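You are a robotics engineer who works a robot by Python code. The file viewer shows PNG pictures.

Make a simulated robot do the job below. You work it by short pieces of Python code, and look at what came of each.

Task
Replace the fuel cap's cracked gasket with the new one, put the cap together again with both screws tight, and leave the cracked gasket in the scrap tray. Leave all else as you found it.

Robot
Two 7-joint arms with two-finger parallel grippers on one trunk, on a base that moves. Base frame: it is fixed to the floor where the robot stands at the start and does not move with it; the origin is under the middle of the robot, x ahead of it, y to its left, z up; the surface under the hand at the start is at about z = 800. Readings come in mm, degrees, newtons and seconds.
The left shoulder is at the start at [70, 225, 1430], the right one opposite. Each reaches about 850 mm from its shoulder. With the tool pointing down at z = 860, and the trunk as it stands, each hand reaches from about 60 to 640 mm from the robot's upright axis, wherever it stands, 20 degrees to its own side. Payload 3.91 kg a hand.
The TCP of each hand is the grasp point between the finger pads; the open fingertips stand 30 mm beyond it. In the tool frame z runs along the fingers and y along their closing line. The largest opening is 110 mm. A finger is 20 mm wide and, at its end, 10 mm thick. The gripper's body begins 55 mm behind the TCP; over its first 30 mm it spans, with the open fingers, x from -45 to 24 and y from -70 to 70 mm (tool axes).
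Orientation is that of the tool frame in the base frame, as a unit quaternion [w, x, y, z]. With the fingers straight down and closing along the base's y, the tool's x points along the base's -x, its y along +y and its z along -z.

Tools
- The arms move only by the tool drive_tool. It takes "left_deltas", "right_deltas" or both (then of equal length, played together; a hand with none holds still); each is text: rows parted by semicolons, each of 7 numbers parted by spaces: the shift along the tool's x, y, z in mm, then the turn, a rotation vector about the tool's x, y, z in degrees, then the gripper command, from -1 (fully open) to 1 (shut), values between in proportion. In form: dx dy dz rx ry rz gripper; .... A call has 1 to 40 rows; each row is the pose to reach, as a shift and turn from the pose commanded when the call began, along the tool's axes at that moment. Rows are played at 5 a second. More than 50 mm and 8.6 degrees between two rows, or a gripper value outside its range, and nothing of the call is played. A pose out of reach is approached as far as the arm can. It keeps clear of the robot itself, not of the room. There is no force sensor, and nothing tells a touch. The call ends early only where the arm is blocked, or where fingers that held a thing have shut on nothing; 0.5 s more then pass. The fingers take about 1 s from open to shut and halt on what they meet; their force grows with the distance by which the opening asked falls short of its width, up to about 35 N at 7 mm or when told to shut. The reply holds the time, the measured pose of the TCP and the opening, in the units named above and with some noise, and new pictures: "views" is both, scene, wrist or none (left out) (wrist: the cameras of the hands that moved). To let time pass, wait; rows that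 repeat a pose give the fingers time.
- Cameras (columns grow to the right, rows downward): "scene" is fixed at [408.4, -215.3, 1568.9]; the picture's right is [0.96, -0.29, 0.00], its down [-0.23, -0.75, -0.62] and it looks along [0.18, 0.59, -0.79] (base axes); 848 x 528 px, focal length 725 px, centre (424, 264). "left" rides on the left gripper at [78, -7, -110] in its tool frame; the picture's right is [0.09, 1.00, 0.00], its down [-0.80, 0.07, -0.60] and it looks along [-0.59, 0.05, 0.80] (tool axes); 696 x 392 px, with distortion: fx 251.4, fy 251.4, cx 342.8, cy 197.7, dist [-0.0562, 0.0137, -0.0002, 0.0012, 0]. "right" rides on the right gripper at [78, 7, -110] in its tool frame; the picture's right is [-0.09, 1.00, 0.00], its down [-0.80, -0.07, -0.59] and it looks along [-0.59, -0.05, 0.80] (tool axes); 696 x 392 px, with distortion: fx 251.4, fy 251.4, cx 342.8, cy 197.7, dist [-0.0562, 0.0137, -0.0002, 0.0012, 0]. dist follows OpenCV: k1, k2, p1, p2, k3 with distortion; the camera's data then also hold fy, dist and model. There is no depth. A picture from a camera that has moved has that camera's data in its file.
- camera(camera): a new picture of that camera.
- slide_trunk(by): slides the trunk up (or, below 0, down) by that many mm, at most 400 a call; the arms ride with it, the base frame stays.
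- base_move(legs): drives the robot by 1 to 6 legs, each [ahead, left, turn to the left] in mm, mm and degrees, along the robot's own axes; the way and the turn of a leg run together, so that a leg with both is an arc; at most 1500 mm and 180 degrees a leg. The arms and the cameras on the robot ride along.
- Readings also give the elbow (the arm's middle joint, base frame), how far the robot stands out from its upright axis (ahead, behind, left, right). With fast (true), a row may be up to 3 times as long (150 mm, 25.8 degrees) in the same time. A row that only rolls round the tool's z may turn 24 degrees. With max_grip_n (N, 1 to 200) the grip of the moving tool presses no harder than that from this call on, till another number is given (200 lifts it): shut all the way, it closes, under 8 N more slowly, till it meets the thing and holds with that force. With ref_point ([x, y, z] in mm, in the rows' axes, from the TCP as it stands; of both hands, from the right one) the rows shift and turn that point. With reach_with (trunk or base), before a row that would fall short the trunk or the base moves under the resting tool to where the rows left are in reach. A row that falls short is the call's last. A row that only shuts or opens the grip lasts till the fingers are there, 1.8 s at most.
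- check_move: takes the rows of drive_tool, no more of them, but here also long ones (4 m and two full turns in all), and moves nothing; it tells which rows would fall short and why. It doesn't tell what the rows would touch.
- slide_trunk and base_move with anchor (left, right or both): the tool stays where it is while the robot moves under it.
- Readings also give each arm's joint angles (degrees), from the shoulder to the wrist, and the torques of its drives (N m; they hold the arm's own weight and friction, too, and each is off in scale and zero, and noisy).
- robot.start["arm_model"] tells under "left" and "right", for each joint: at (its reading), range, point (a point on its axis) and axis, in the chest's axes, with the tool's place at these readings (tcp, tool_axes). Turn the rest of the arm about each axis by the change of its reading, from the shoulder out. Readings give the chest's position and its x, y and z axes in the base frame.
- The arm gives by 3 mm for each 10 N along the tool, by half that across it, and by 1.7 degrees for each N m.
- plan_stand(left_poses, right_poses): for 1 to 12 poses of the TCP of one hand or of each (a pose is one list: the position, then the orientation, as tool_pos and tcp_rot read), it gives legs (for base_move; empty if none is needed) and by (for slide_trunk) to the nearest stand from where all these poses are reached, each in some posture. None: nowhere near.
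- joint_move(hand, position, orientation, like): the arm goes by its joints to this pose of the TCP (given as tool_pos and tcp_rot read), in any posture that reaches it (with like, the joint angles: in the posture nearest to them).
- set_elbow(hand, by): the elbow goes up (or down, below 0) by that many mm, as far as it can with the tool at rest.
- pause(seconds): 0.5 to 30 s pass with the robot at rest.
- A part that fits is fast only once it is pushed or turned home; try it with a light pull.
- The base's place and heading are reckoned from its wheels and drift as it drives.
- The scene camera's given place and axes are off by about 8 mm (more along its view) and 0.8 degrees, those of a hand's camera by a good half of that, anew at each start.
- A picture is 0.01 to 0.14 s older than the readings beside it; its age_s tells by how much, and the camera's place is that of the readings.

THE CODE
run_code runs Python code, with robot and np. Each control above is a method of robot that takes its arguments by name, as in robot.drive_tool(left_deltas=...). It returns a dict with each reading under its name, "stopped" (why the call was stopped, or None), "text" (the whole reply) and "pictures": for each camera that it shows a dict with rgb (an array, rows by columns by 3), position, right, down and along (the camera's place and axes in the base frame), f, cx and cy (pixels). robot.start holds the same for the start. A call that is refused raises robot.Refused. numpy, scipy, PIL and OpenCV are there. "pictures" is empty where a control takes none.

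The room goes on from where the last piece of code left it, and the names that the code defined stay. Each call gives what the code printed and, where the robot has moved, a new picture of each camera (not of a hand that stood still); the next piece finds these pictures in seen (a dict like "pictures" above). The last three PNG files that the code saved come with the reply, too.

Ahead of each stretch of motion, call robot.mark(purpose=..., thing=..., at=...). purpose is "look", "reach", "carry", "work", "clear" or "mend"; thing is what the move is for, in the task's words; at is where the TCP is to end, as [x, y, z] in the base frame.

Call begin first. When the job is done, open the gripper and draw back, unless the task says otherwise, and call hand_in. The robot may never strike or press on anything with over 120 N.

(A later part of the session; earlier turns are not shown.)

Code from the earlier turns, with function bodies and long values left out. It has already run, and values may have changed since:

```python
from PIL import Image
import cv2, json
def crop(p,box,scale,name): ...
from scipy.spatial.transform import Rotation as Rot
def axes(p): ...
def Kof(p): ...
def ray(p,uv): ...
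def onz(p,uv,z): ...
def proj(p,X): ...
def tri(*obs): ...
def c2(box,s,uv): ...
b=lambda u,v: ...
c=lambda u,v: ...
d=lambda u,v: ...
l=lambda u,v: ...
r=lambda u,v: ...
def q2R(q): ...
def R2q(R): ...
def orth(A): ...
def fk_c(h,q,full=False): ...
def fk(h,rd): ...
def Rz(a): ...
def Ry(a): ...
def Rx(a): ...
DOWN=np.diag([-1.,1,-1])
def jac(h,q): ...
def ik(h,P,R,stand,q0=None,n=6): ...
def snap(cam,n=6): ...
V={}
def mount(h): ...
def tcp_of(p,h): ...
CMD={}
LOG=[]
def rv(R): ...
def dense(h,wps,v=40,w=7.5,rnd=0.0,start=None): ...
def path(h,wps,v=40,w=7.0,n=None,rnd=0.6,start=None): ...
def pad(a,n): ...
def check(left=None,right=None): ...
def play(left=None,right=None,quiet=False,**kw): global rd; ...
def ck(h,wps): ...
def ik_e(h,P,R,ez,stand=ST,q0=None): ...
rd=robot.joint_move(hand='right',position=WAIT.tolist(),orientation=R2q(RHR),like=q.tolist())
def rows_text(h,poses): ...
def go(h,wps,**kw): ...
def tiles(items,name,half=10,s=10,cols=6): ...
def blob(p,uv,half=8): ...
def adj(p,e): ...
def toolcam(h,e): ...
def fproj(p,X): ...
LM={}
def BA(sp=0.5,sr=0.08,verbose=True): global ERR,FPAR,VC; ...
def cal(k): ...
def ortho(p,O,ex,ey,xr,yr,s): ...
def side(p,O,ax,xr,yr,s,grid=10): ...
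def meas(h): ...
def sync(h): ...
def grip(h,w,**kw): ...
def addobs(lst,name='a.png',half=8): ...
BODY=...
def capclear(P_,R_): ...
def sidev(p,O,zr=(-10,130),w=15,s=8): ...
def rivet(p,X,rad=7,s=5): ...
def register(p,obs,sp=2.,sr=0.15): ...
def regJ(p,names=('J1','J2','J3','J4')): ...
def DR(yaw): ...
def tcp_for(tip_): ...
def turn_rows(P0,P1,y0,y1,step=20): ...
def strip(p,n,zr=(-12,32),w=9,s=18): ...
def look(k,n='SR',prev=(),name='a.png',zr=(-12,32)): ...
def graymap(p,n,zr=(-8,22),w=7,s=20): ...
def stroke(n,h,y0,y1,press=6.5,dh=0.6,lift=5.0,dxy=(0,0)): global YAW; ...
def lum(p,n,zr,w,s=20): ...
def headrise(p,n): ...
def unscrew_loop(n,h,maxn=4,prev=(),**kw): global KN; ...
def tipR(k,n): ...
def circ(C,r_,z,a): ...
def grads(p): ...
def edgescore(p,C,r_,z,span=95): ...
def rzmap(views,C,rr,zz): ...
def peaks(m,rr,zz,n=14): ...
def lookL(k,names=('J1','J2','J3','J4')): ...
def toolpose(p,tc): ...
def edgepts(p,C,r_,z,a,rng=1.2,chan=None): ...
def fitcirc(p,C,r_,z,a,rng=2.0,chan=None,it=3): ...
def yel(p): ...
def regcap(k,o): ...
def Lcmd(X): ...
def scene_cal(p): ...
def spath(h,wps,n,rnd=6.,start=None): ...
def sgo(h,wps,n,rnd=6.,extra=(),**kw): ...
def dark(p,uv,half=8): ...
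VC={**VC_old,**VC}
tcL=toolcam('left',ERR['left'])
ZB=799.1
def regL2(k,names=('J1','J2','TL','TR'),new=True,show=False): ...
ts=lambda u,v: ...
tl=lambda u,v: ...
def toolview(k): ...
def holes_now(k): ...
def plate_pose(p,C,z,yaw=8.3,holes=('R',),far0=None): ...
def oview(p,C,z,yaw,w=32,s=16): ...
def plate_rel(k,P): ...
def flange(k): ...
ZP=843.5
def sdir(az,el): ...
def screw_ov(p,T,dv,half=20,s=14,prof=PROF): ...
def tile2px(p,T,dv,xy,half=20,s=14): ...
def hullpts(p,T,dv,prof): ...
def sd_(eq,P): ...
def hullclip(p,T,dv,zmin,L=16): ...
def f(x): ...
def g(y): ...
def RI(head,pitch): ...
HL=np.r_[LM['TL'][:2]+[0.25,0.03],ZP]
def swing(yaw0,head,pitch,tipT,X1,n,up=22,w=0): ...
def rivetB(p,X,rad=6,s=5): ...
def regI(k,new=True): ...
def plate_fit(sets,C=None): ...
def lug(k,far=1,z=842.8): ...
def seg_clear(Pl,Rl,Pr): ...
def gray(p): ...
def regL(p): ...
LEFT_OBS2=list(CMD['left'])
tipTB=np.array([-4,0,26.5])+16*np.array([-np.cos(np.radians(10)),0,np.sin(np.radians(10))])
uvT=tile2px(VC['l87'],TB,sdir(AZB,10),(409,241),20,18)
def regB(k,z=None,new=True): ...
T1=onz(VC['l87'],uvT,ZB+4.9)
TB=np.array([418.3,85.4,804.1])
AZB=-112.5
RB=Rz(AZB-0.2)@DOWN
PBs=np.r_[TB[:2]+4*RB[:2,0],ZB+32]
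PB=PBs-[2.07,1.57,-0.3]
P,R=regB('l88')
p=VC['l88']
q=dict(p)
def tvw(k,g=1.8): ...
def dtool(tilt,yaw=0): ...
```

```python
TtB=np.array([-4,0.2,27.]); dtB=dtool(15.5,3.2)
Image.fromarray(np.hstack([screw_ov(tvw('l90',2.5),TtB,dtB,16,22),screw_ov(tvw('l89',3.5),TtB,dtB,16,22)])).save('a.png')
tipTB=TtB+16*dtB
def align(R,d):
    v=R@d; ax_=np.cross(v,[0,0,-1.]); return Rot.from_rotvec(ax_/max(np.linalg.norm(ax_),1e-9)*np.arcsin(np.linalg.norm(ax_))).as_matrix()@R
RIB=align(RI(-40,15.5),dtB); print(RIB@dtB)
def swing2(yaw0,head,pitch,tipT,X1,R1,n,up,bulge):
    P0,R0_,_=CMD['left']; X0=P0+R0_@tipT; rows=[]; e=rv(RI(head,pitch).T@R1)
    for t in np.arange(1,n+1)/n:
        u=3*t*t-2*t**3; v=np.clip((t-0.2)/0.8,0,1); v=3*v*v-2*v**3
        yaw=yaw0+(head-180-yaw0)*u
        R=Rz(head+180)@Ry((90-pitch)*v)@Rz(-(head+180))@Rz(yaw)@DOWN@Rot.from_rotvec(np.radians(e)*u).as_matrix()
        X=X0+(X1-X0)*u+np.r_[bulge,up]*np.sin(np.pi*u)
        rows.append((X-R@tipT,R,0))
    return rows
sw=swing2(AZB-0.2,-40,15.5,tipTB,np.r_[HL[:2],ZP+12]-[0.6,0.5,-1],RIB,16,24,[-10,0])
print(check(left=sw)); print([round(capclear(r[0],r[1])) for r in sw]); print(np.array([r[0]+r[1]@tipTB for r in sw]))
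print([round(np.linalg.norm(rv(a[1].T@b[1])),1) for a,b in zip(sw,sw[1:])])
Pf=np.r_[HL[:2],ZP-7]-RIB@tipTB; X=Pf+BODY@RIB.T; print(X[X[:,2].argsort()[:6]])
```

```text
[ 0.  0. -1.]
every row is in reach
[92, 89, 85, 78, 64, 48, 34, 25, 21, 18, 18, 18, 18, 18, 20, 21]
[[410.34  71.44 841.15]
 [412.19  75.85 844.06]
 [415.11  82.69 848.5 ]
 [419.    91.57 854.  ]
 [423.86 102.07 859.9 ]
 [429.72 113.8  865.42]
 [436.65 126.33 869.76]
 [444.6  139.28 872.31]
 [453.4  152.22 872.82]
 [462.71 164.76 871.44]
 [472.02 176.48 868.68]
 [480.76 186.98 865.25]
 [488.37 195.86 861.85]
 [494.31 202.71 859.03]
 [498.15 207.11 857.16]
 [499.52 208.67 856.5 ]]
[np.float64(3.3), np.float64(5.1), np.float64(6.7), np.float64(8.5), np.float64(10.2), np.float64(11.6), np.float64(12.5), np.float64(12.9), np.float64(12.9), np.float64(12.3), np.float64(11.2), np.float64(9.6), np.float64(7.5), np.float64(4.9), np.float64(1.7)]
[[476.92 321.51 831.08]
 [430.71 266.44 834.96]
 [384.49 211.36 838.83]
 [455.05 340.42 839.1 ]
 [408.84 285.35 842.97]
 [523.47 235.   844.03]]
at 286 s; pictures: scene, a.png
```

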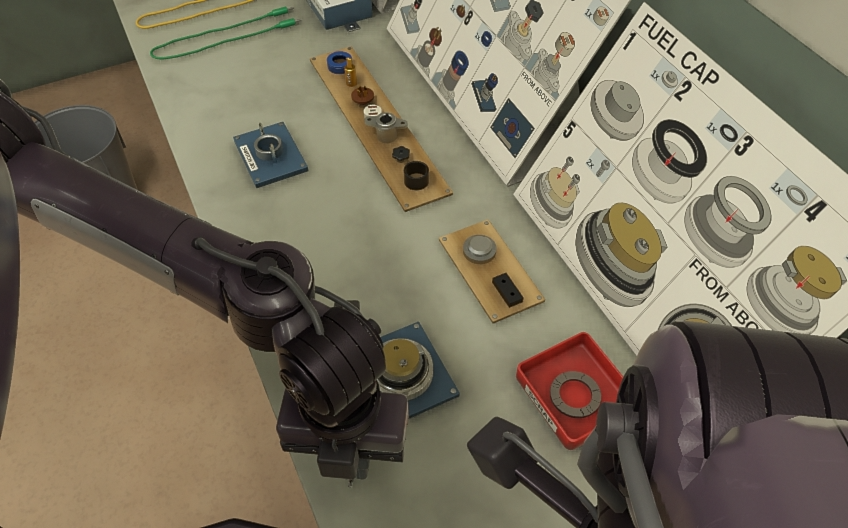

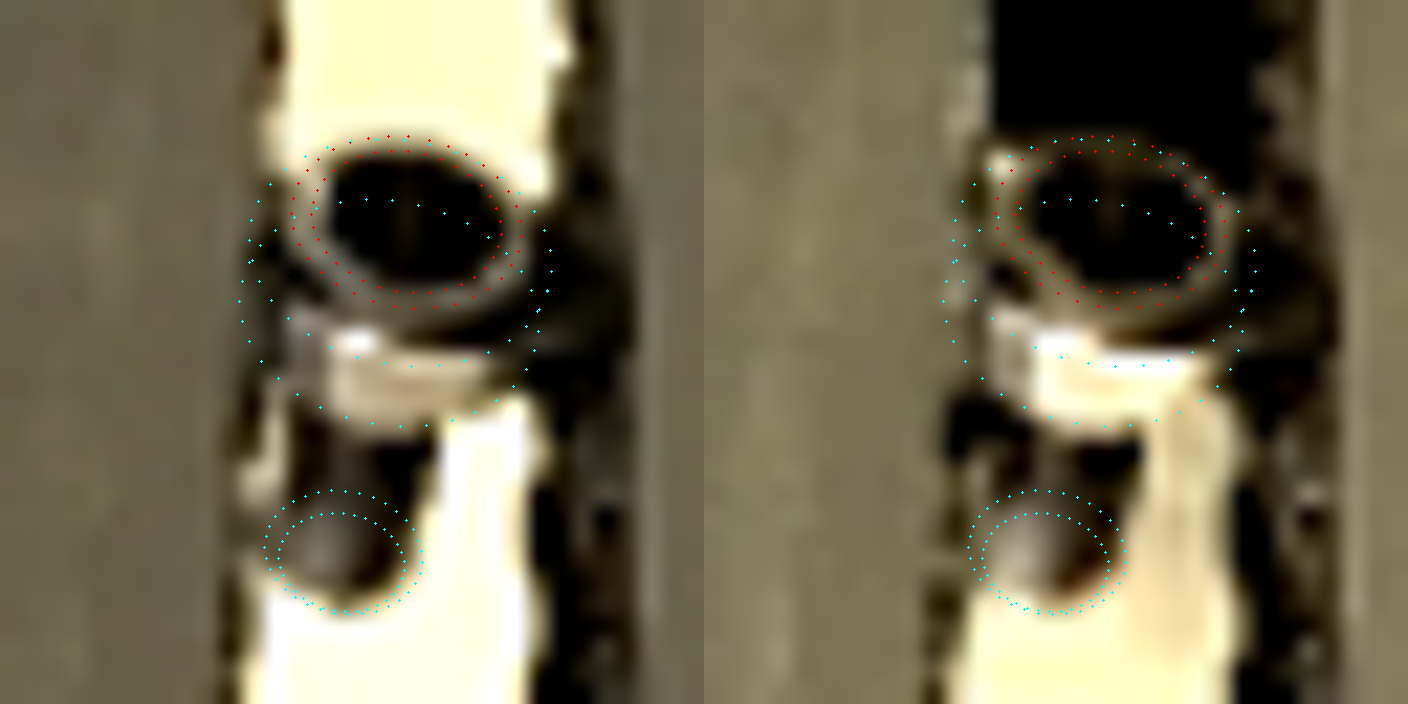

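```python
robot.mark(purpose='carry',thing='second screw',at=[float(x) for x in Pf])
play(left=sw,fast=True)
def insview(k):
    P,R=regI('l'+k); p=VC['l'+k]; T=P+R@TtB; d=R@dtB
    print('tip-HL',T+16*d-HL,'dir',d)
    V['s'+k]=snap('scene',10); VC['s'+k]=scene_cal(V['s'+k])
    q=dict(p); q['rgb']=np.clip((p['f32']-10)*1.5,0,255).astype(np.uint8)
    ims=[]
    for pp,half,s in((q,30,12),(VC['s'+k],20,18)):
        im=screw_ov(pp,T,d,half,s); c0=fproj(pp,T+7*d)[0]; o=np.array([int(c0[0])-half,int(c0[1])-half])
        a=np.linspace(0,6.283,30)
        for x,y in (fproj(pp,HL+2.75*np.c_[np.cos(a),np.sin(a),0*a])-o+.5)*s: cv2.circle(im,(int(x),int(y)),1,(0,255,0),-1)
        ims.append(im)
    Image.fromarray(np.hstack(ims)).save('a.png'); return P,R
P,R=insview('91')
Image.fromarray(V['l91']['rgb']).resize((1392,784),Image.BICUBIC).save('b.png')
```

```text
left t 290.2 cmd [480.92 225.31 883.55] cam-cmd [ 1.3  -0.35 -1.54] [0.07 0.32 0.1 ] read-cam [-0.02  1.64  1.68] w 7.6 
   q [-10.7, 46.9, -57.2, 83.4, 24.3, 27.9, -143.3] tq [2.53, 5.11, 4.05, 4.3, 1.43, 0.98, -0.01] chest [137.7, 58.4, 1429.1]
l91 ['J2', 'J3', 'J4', 'B1', 'B3'] res 0.67 tool [481.98 225.85 882.94] seen-cmd [ 1.06  0.54 -0.61]
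tip-HL [ 0.31  0.05 12.28] dir [-0.01 -0.   -1.  ]
at 290 s; pictures: scene, left, a.png, b.png
```

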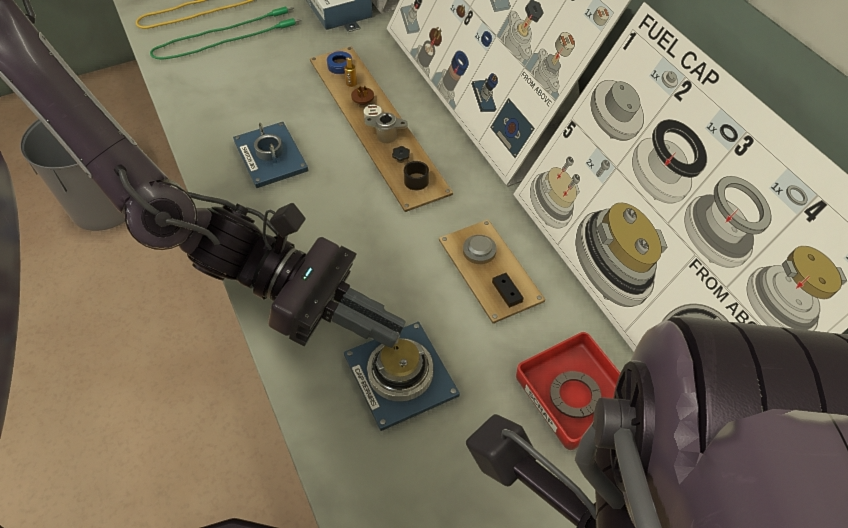

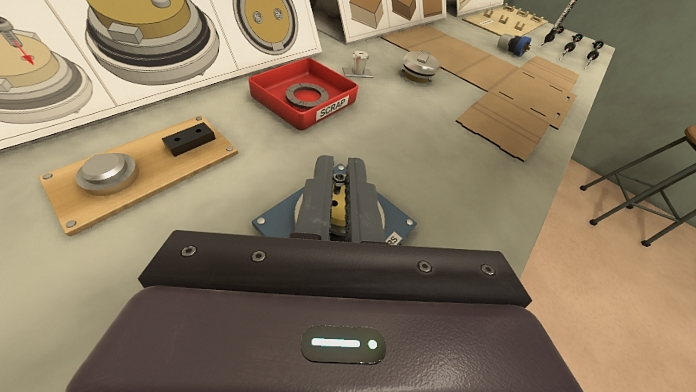

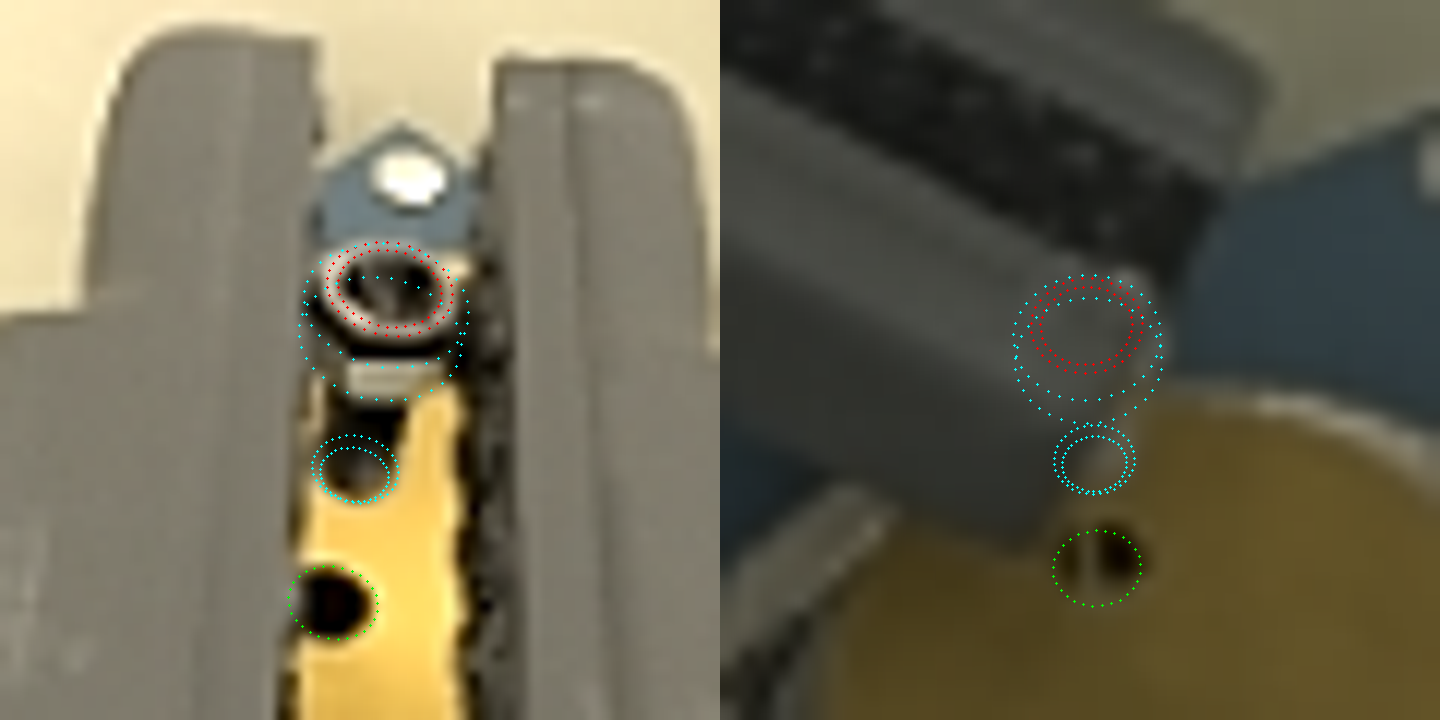

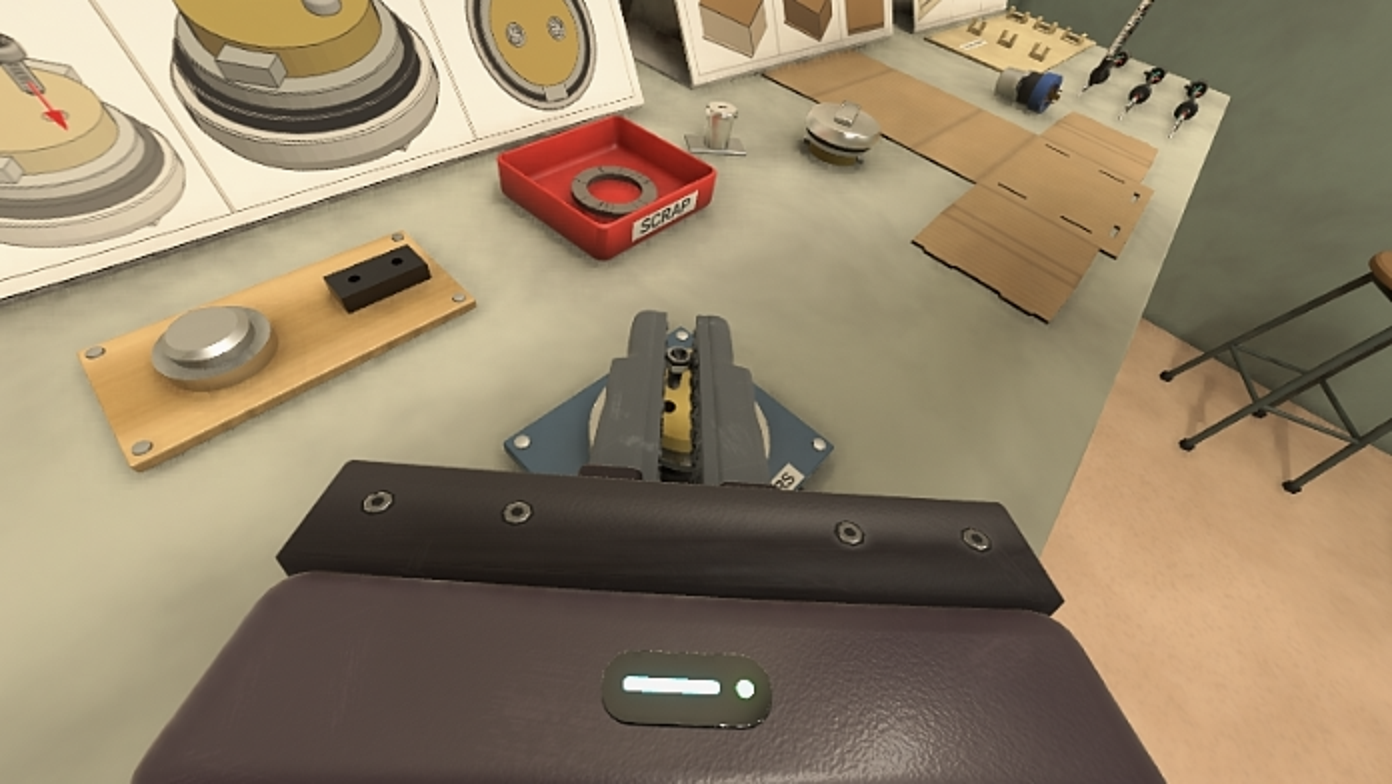

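```python
sgo('left',[(CMD['left'][0]+[-0.3,0,-11.5],RIB,0)],4,2)
P,R=insview('92')
```

```text
left t 291.4 cmd [480.62 225.31 872.05] cam-cmd [-0.24 -0.95 -0.61] [0.05 0.31 0.14] read-cam [0.72 2.93 0.95] w 7.6 
   q [-10.0, 45.0, -57.5, 80.2, 24.1, 29.4, -143.3] tq [3.02, 4.43, 4.05, 3.78, 1.53, 1.22, 0.0] chest [137.7, 58.3, 1429.1]
l92 ['J2', 'J3', 'B1'] res 0.68 tool [481.28 225.9  871.13] seen-cmd [ 0.66  0.58 -0.92]
tip-HL [-0.37  0.12  0.47] dir [-0.01 -0.   -1.  ]
at 291 s; pictures: scene, left, a.png
```

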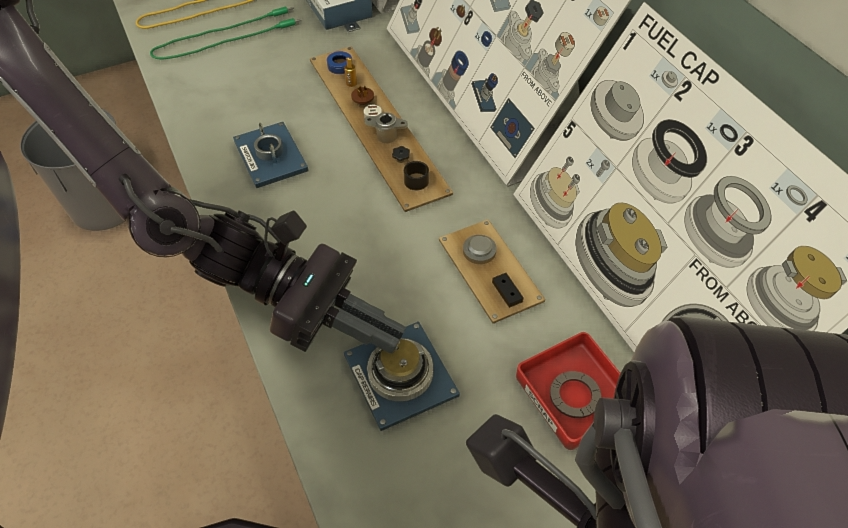

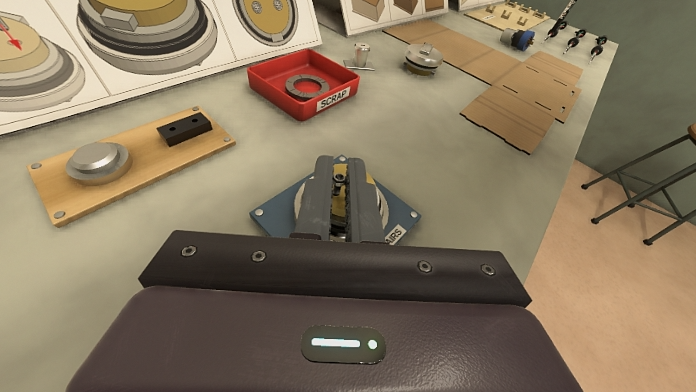

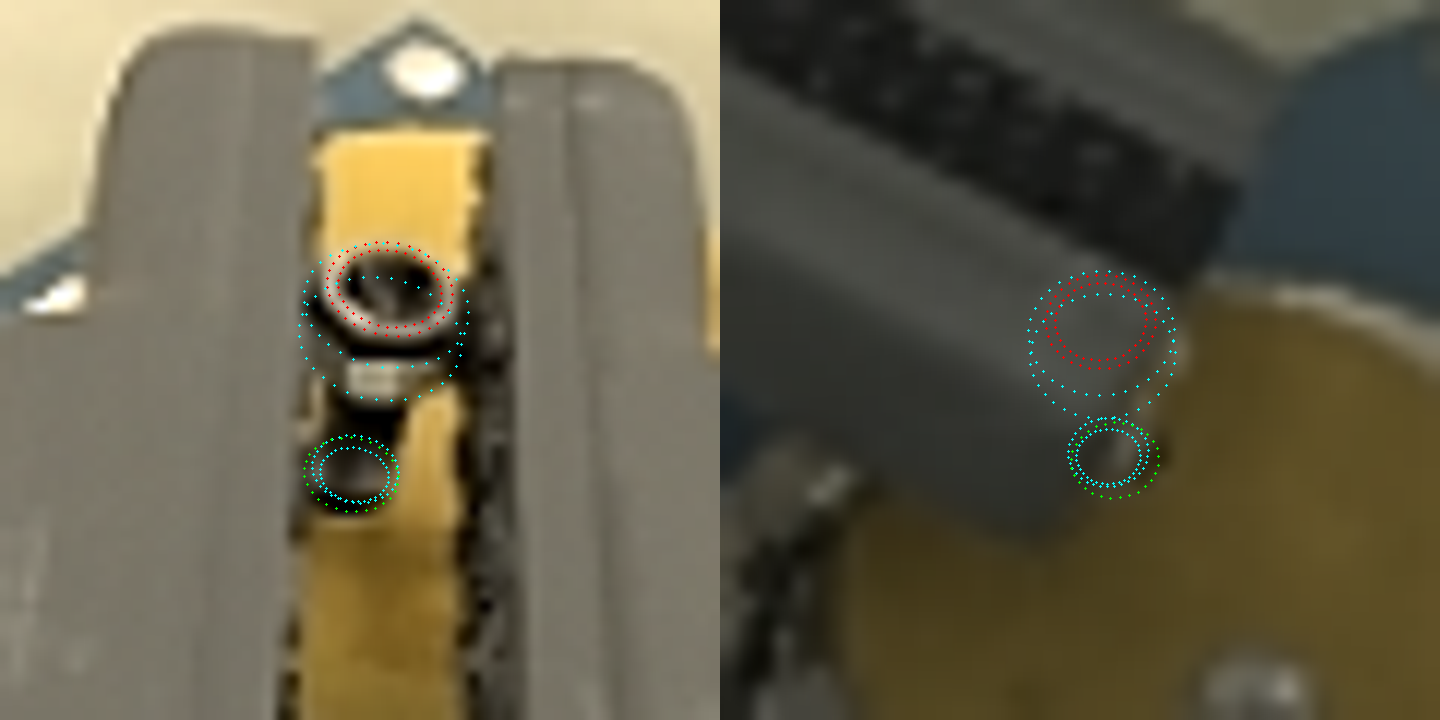

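```python
sgo('left',[(CMD['left'][0]+[0.3,0,-7.3],RIB,0)],4,2)
P,R=insview('93')
```

```text
left t 292.8 cmd [480.92 225.31 864.75] cam-cmd [0.19 0.42 0.02] [0.05 0.38 0.1 ] read-cam [-0.21  0.57  0.52] w 7.6 
   q [-9.5, 43.9, -57.6, 78.2, 23.9, 30.2, -143.3] tq [3.14, 3.97, 4.18, 4.5, 1.95, 1.08, -0.06] chest [137.4, 58.4, 1429.1]
l93 ['J2', 'J3', 'B1'] res 0.53 tool [481.7  225.77 864.3 ] seen-cmd [ 0.78  0.46 -0.45]
tip-HL [-0.01 -0.05 -6.37] dir [-0.01 -0.   -1.  ]
at 293 s; pictures: scene, left, a.png
```

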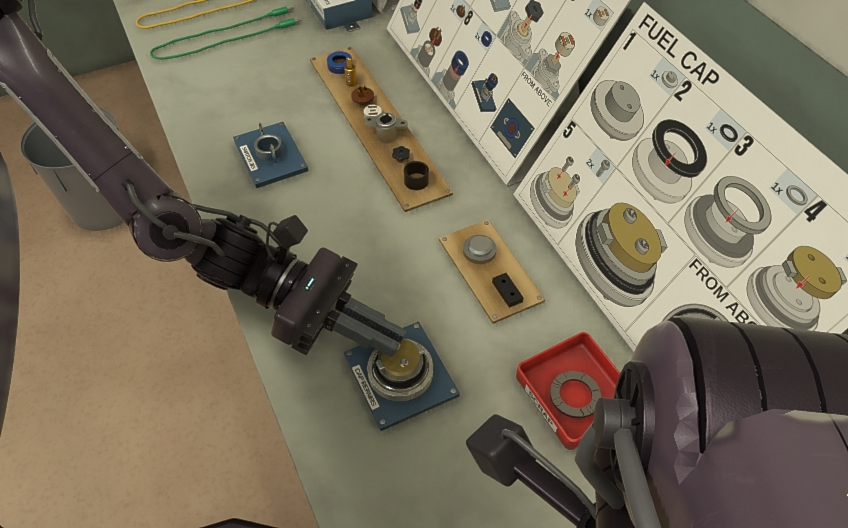

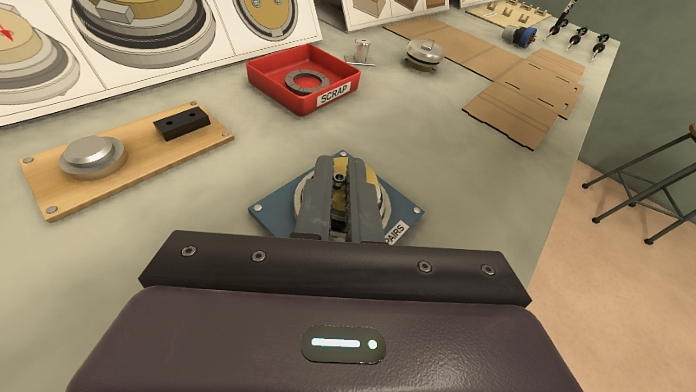

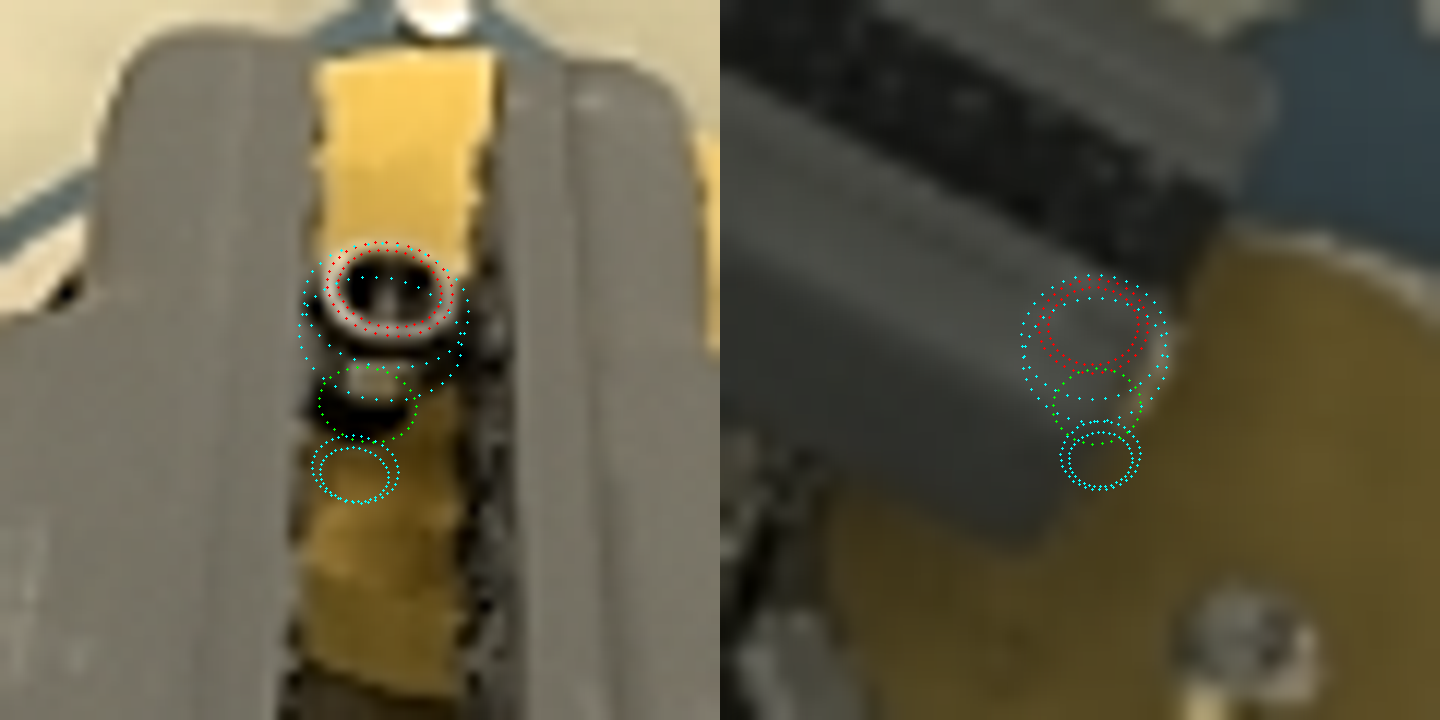

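```python
P0=CMD['left'][0].copy(); Pup=P0+[0,0,28]
robot.mark(purpose='clear',thing='second screw',at=[float(x) for x in Pup])
rows=[(P0,RIB,w) for w in(12,12,12,17,24)]+[(P0+[0,0,z],RIB,24) for z in(2,8,17,25,28)]
play(left=rows)
P,R=regI('l94'); p=VC['l94']
V['s94']=snap('scene',10); VC['s94']=scene_cal(V['s94'])
T=LM['SL']+[0,0,4.2]; d=np.array([0,0,-1.])
Image.fromarray(np.hstack([screw_ov(p,T,d,30,12),screw_ov(VC['s94'],T,d,30,12)])).save('a.png')
# plan the next move
lrows=spath('left',[(np.array(LEFT_OBS2[0]),LEFT_OBS2[1],24)],17,6)
print(check(left=lrows),[round(capclear(r[0],r[1])) for r in lrows],[round((r[0]+BODY@r[1].T)[:,2].min()-ZB) for r in lrows],max(np.linalg.norm(rv(a[1].T@b[1])) for a,b in zip(lrows,lrows[1:])))
```

```text
left t 296.3 cmd [480.92 225.31 892.75] cam-cmd [ 0.14 -0.12 -0.48] [-0.1   0.36 -0.16] read-cam [ 1.54  2.01 -1.77] w 23.8 
   q [-10.9, 48.4, -57.3, 85.6, 24.3, 27.0, -143.1] tq [2.47, 4.61, 4.02, 3.88, 1.61, 1.22, -0.02] chest [137.7, 58.4, 1429.1]
l94 ['J2', 'J3', 'J4', 'B1'] res 0.39 tool [482.05 225.88 891.5 ] seen-cmd [ 1.13  0.57 -1.25]
every row is in reach [28, 27, 26, 24, 23, 22, 21, 21, 21, 22, 22, 16, 15, 17, 20, 23, 24] [60, 57, 52, 46, 40, 34, 29, 25, 22, 22, 23, 25, 28, 32, 35, 37, 38] 8.029079748482607
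at 296 s; pictures: scene, left, a.png
```

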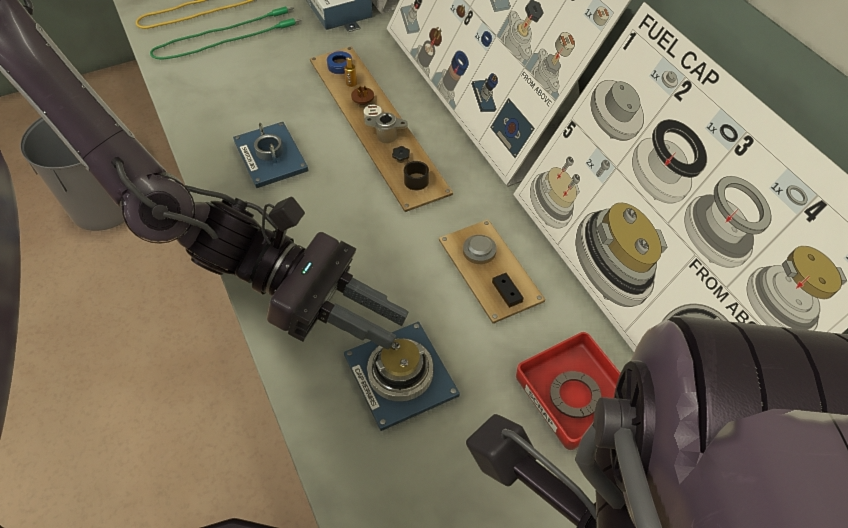

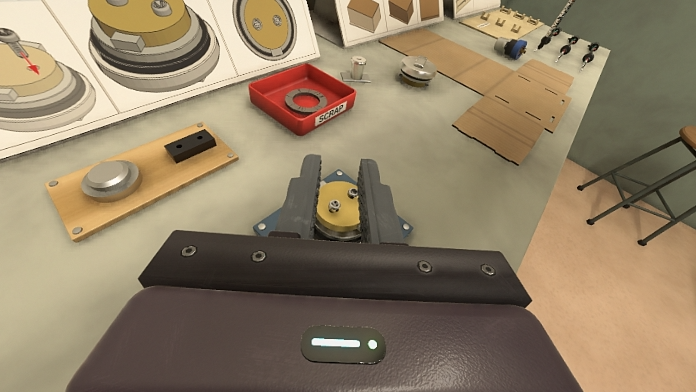

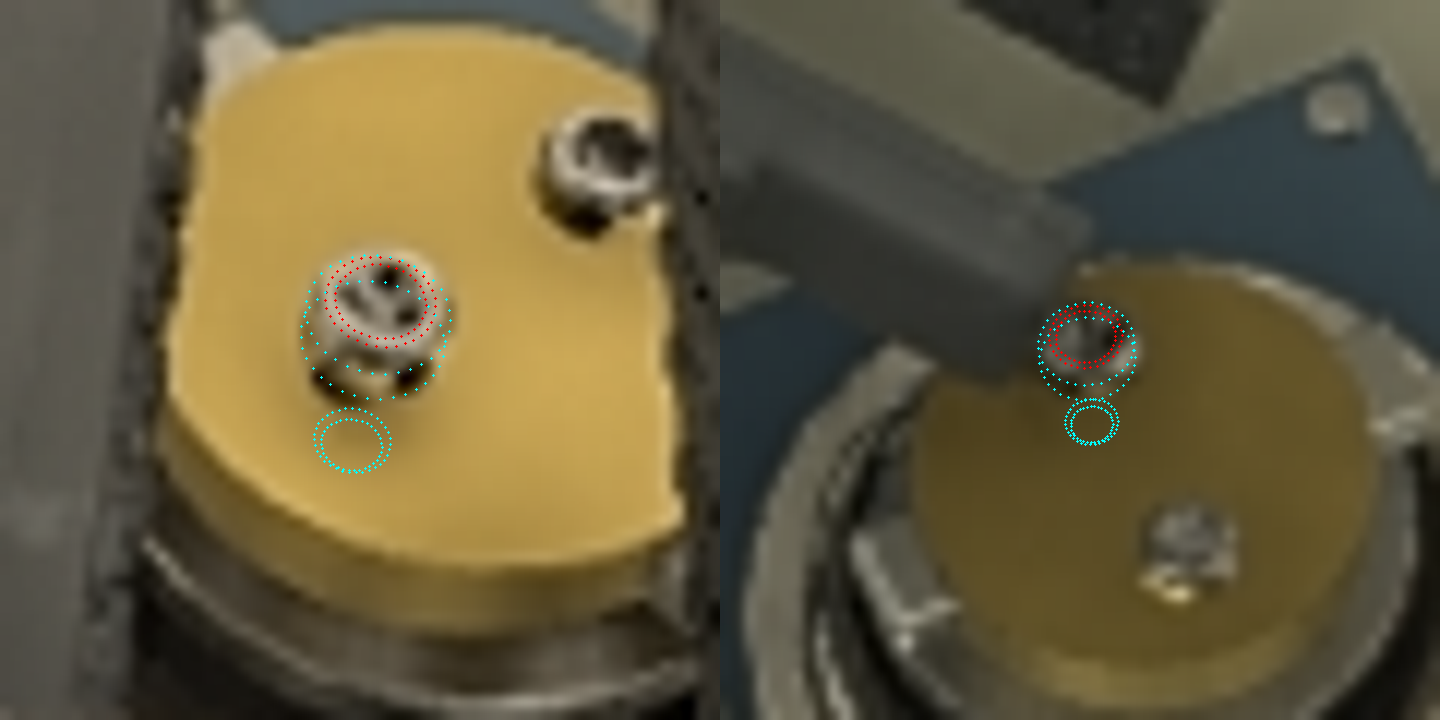

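```python
lrows=[(r[0]+[0,0,10*np.sin(np.pi*(i+1)/17)],r[1],r[2]) for i,r in enumerate(lrows)]
Pe=tcp_for(LM['SL']+[0,0,4.2+2.5])
rr_=spath('right',[(np.array([572,150,1066.]),DR(330),0),(np.r_[Pe[:2],1058.],DR(338),0),(Pe,DR(338),0)],18,14)
rrows=[tuple(CMD['right'])]*6+rr_
lr=pad(lrows,len(rrows))
print([round(seg_clear(a[0],a[1],b[0])) for a,b in zip(lr,rrows)]); print(np.array([r[0] for r in rr_[-7:]]))
c_=check(left=lr,right=rrows); print(c_)
if c_.startswith('every') and min(seg_clear(a[0],a[1],b[0]) for a,b in zip(lr,rrows))>25:
    robot.mark(purpose='reach',thing='second screw, with the screwdriver',at=[float(x) for x in Pe])
    play(left=lr,right=rrows); YAW=338
    look('95','SL',prev=('85',)); print(tipR('95','SL'))
    Image.fromarray(V['l95']['rgb']).resize((1392,784),Image.BICUBIC).save('b.png')
```

```text
[371, 348, 322, 318, 313, 304, 294, 277, 255, 229, 199, 167, 135, 102, 74, 56, 48, 47, 45, 52, 58, 44, 44, 44]
[[ 562.81  157.76 1064.97]
 [ 540.2   177.32 1062.41]
 [ 520.12  194.57 1060.15]
 [ 505.1   207.47 1056.14]
 [ 501.07  210.94 1044.09]
 [ 501.07  210.94 1033.29]
 [ 501.07  210.94 1029.5 ]]
every row is in reach
left t 302.3 cmd [486.82 138.81 909.3 ] cam-cmd [ 0.16 -0.45 -0.49] [-0.21 -0.23 -0.22] read-cam [ 0.02 -0.06 -0.31] w 23.8 
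   q [-23.5, 18.1, -36.7, 78.1, 20.0, 40.0, -77.6] tq [1.26, -0.3, 0.54, 5.29, 0.74, 1.47, -0.02] chest [137.5, 59.5, 1429.9]
right t 302.3 cmd [ 501.07  210.94 1029.5 ] cam-cmd [-1.45 -2.16 -0.69] [ 0.01 -0.17 -0.18] read-cam [0.49 0.22 1.19] w 28.7 
   q [90.4, -19.7, -117.8, 75.3, -62.8, 7.0, -151.2] tq [14.37, 0.26, 6.77, -1.58, 0.08, 0.14, -0.04] chest [137.5, 59.5, 1429.9]
left shift [-2.04  5.42] 0.98 right reg [ 0.61  0.91 -1.45 -0.01  0.05 -0.03] 0.17 3
[ 0.75 -0.07  7.19]
at 302 s; pictures: scene, right, left, a.png, b.png
```

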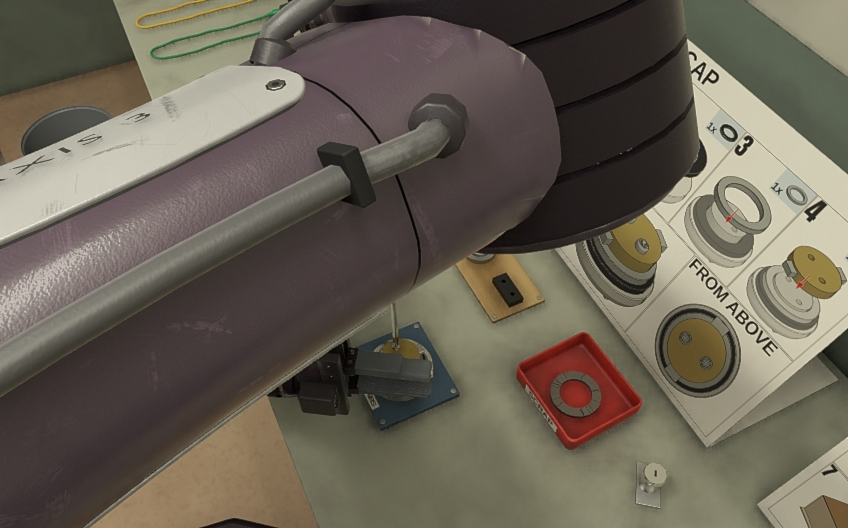

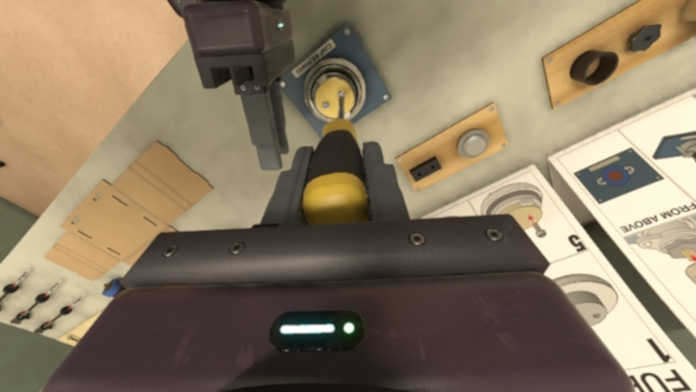

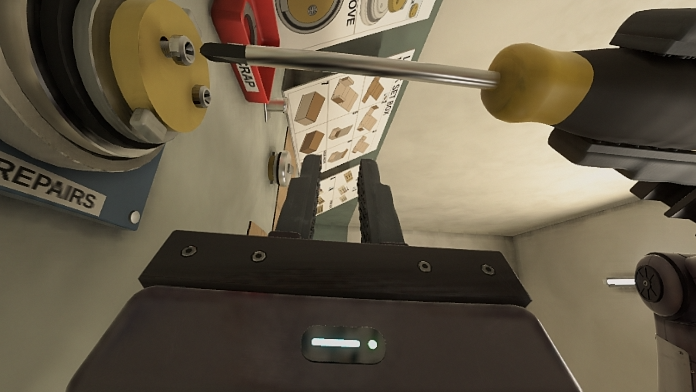

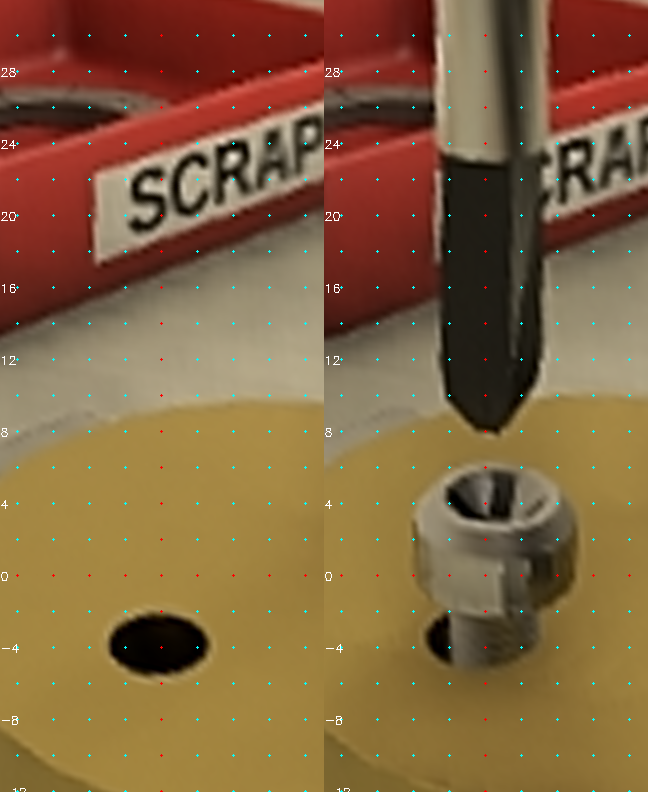

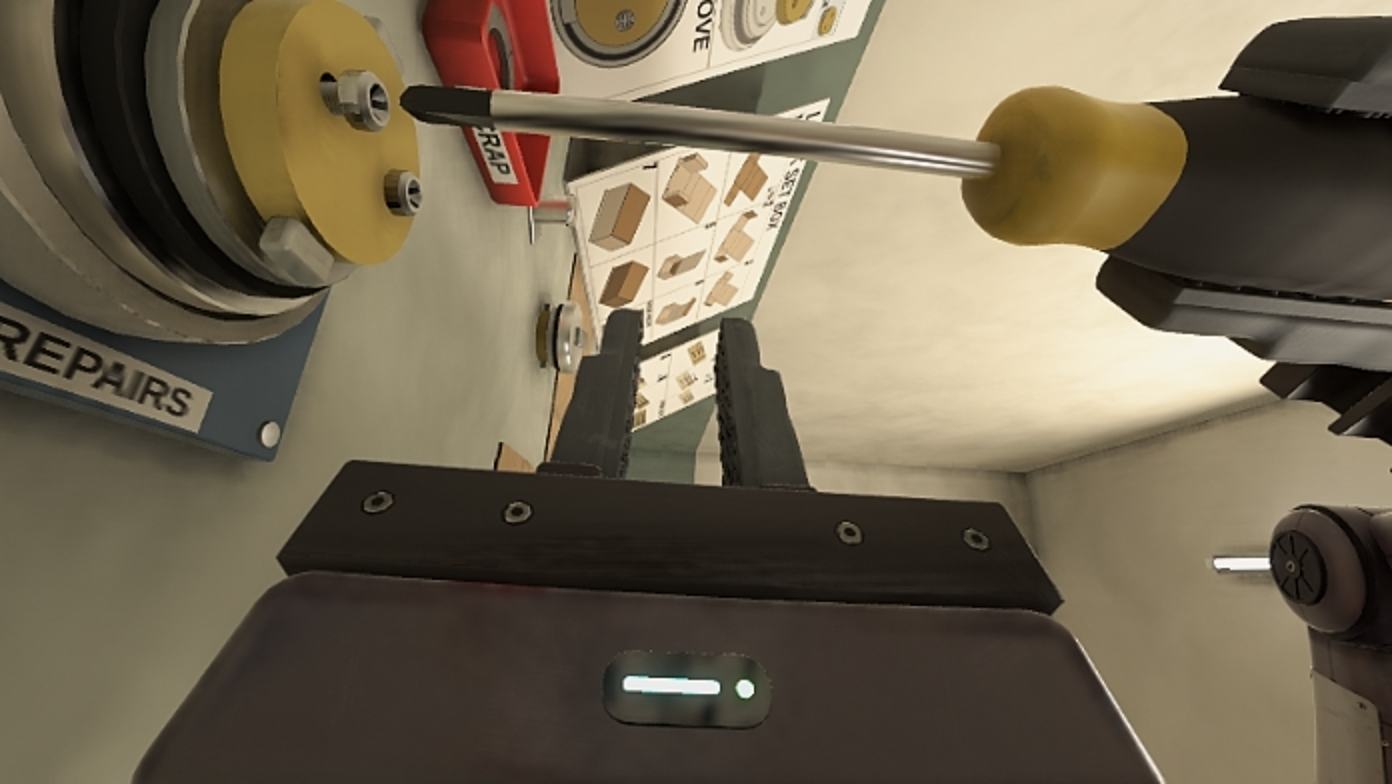

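```python
OFF=np.array([1.0,1.9,3.6])
REF='l95'; VC['l95'].pop('g',None)
B=LM['SL']+[0,0,4.2]
robot.mark(purpose='work',thing='second screw',at=[float(x) for x in tcp_for(B-[0,0,6.8])])
play(right=[(tcp_for(B+[0,0,z]),DR(338),0) for z in(0.5,-2,-4,-5.5)])
look('96','SL',prev=('95',)); print(tipR('96','SL'))
```

```text
right t 303.4 cmd [ 500.87  211.04 1021.4 ] cam-cmd [-1.22  0.12  3.72] [-0.02 -0.42 -0.25] read-cam [-0.94 -0.75 -0.72] w 28.7 
   q [89.6, -20.2, -118.5, 74.5, -62.4, 6.6, -151.4] tq [11.82, 0.83, 5.08, -1.11, 0.4, 0.21, -0.01] chest [136.3, 60.2, 1429.8]
left shift [0.35 0.5 ] 0.998 right reg [-1.74 -0.13 -0.04  0.    0.01 -0.09] 0.3 3
[ 0.26 -0.14  1.76]
at 303 s; pictures: scene, right, a.png
```

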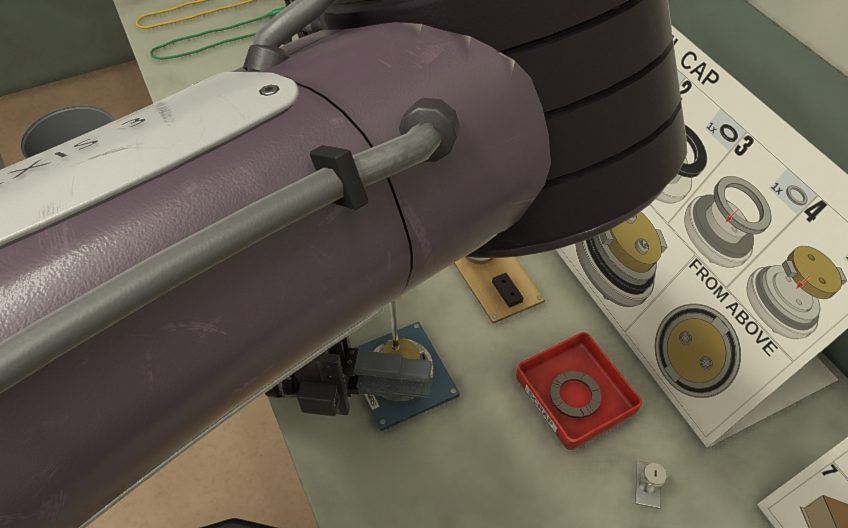

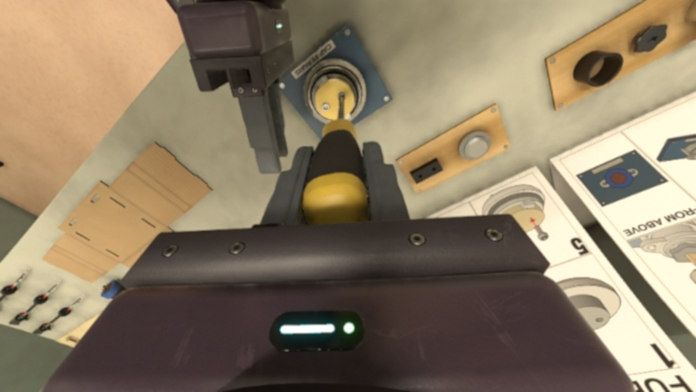

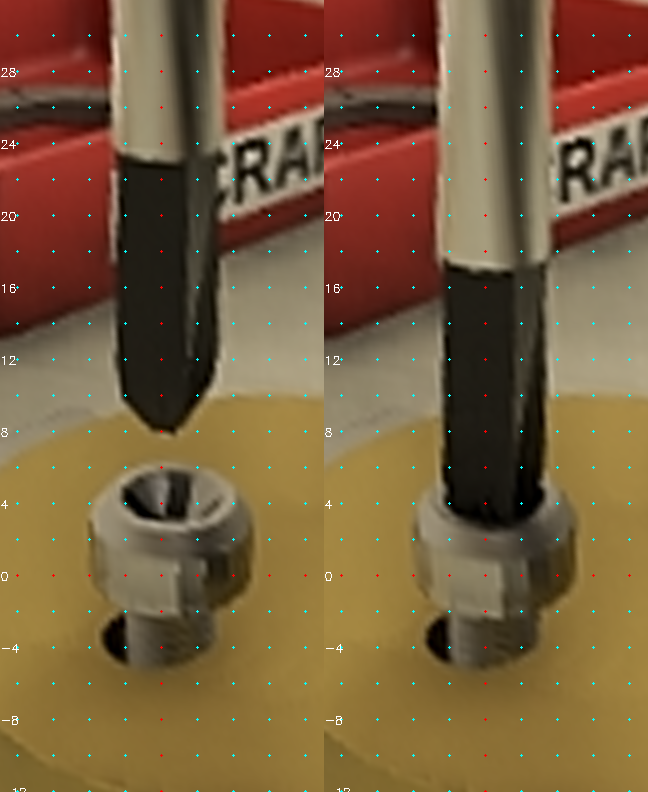

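```python
Pp=tcp_for(B-[0,0,6.8])
play(right=turn_rows(Pp+[0,0,0.8],Pp,338,58,22)); YAW=58
look('97','SL',prev=('95','96')); print(tipR('97','SL'))
```

```text
right t 306.7 cmd [ 500.87  211.04 1020.1 ] cam-cmd [-1.35 -0.68  3.77] [-0.1   0.02  0.08] read-cam [-0.51 -0.26  0.03] w 28.7 
   q [75.0, -15.6, -101.9, 68.8, -77.6, -10.8, 116.5] tq [12.77, -1.74, 5.62, 0.52, -0.04, -0.09, 0.03] chest [136.7, 60.5, 1429.6]
left shift [ 0.75 -0.36] 0.995 right reg [-0.72 -0.47 -0.36  0.02 -0.01 -0.05] 0.09 2
[ 0.36 -0.05  0.54]
at 307 s; pictures: scene, right, a.png
```

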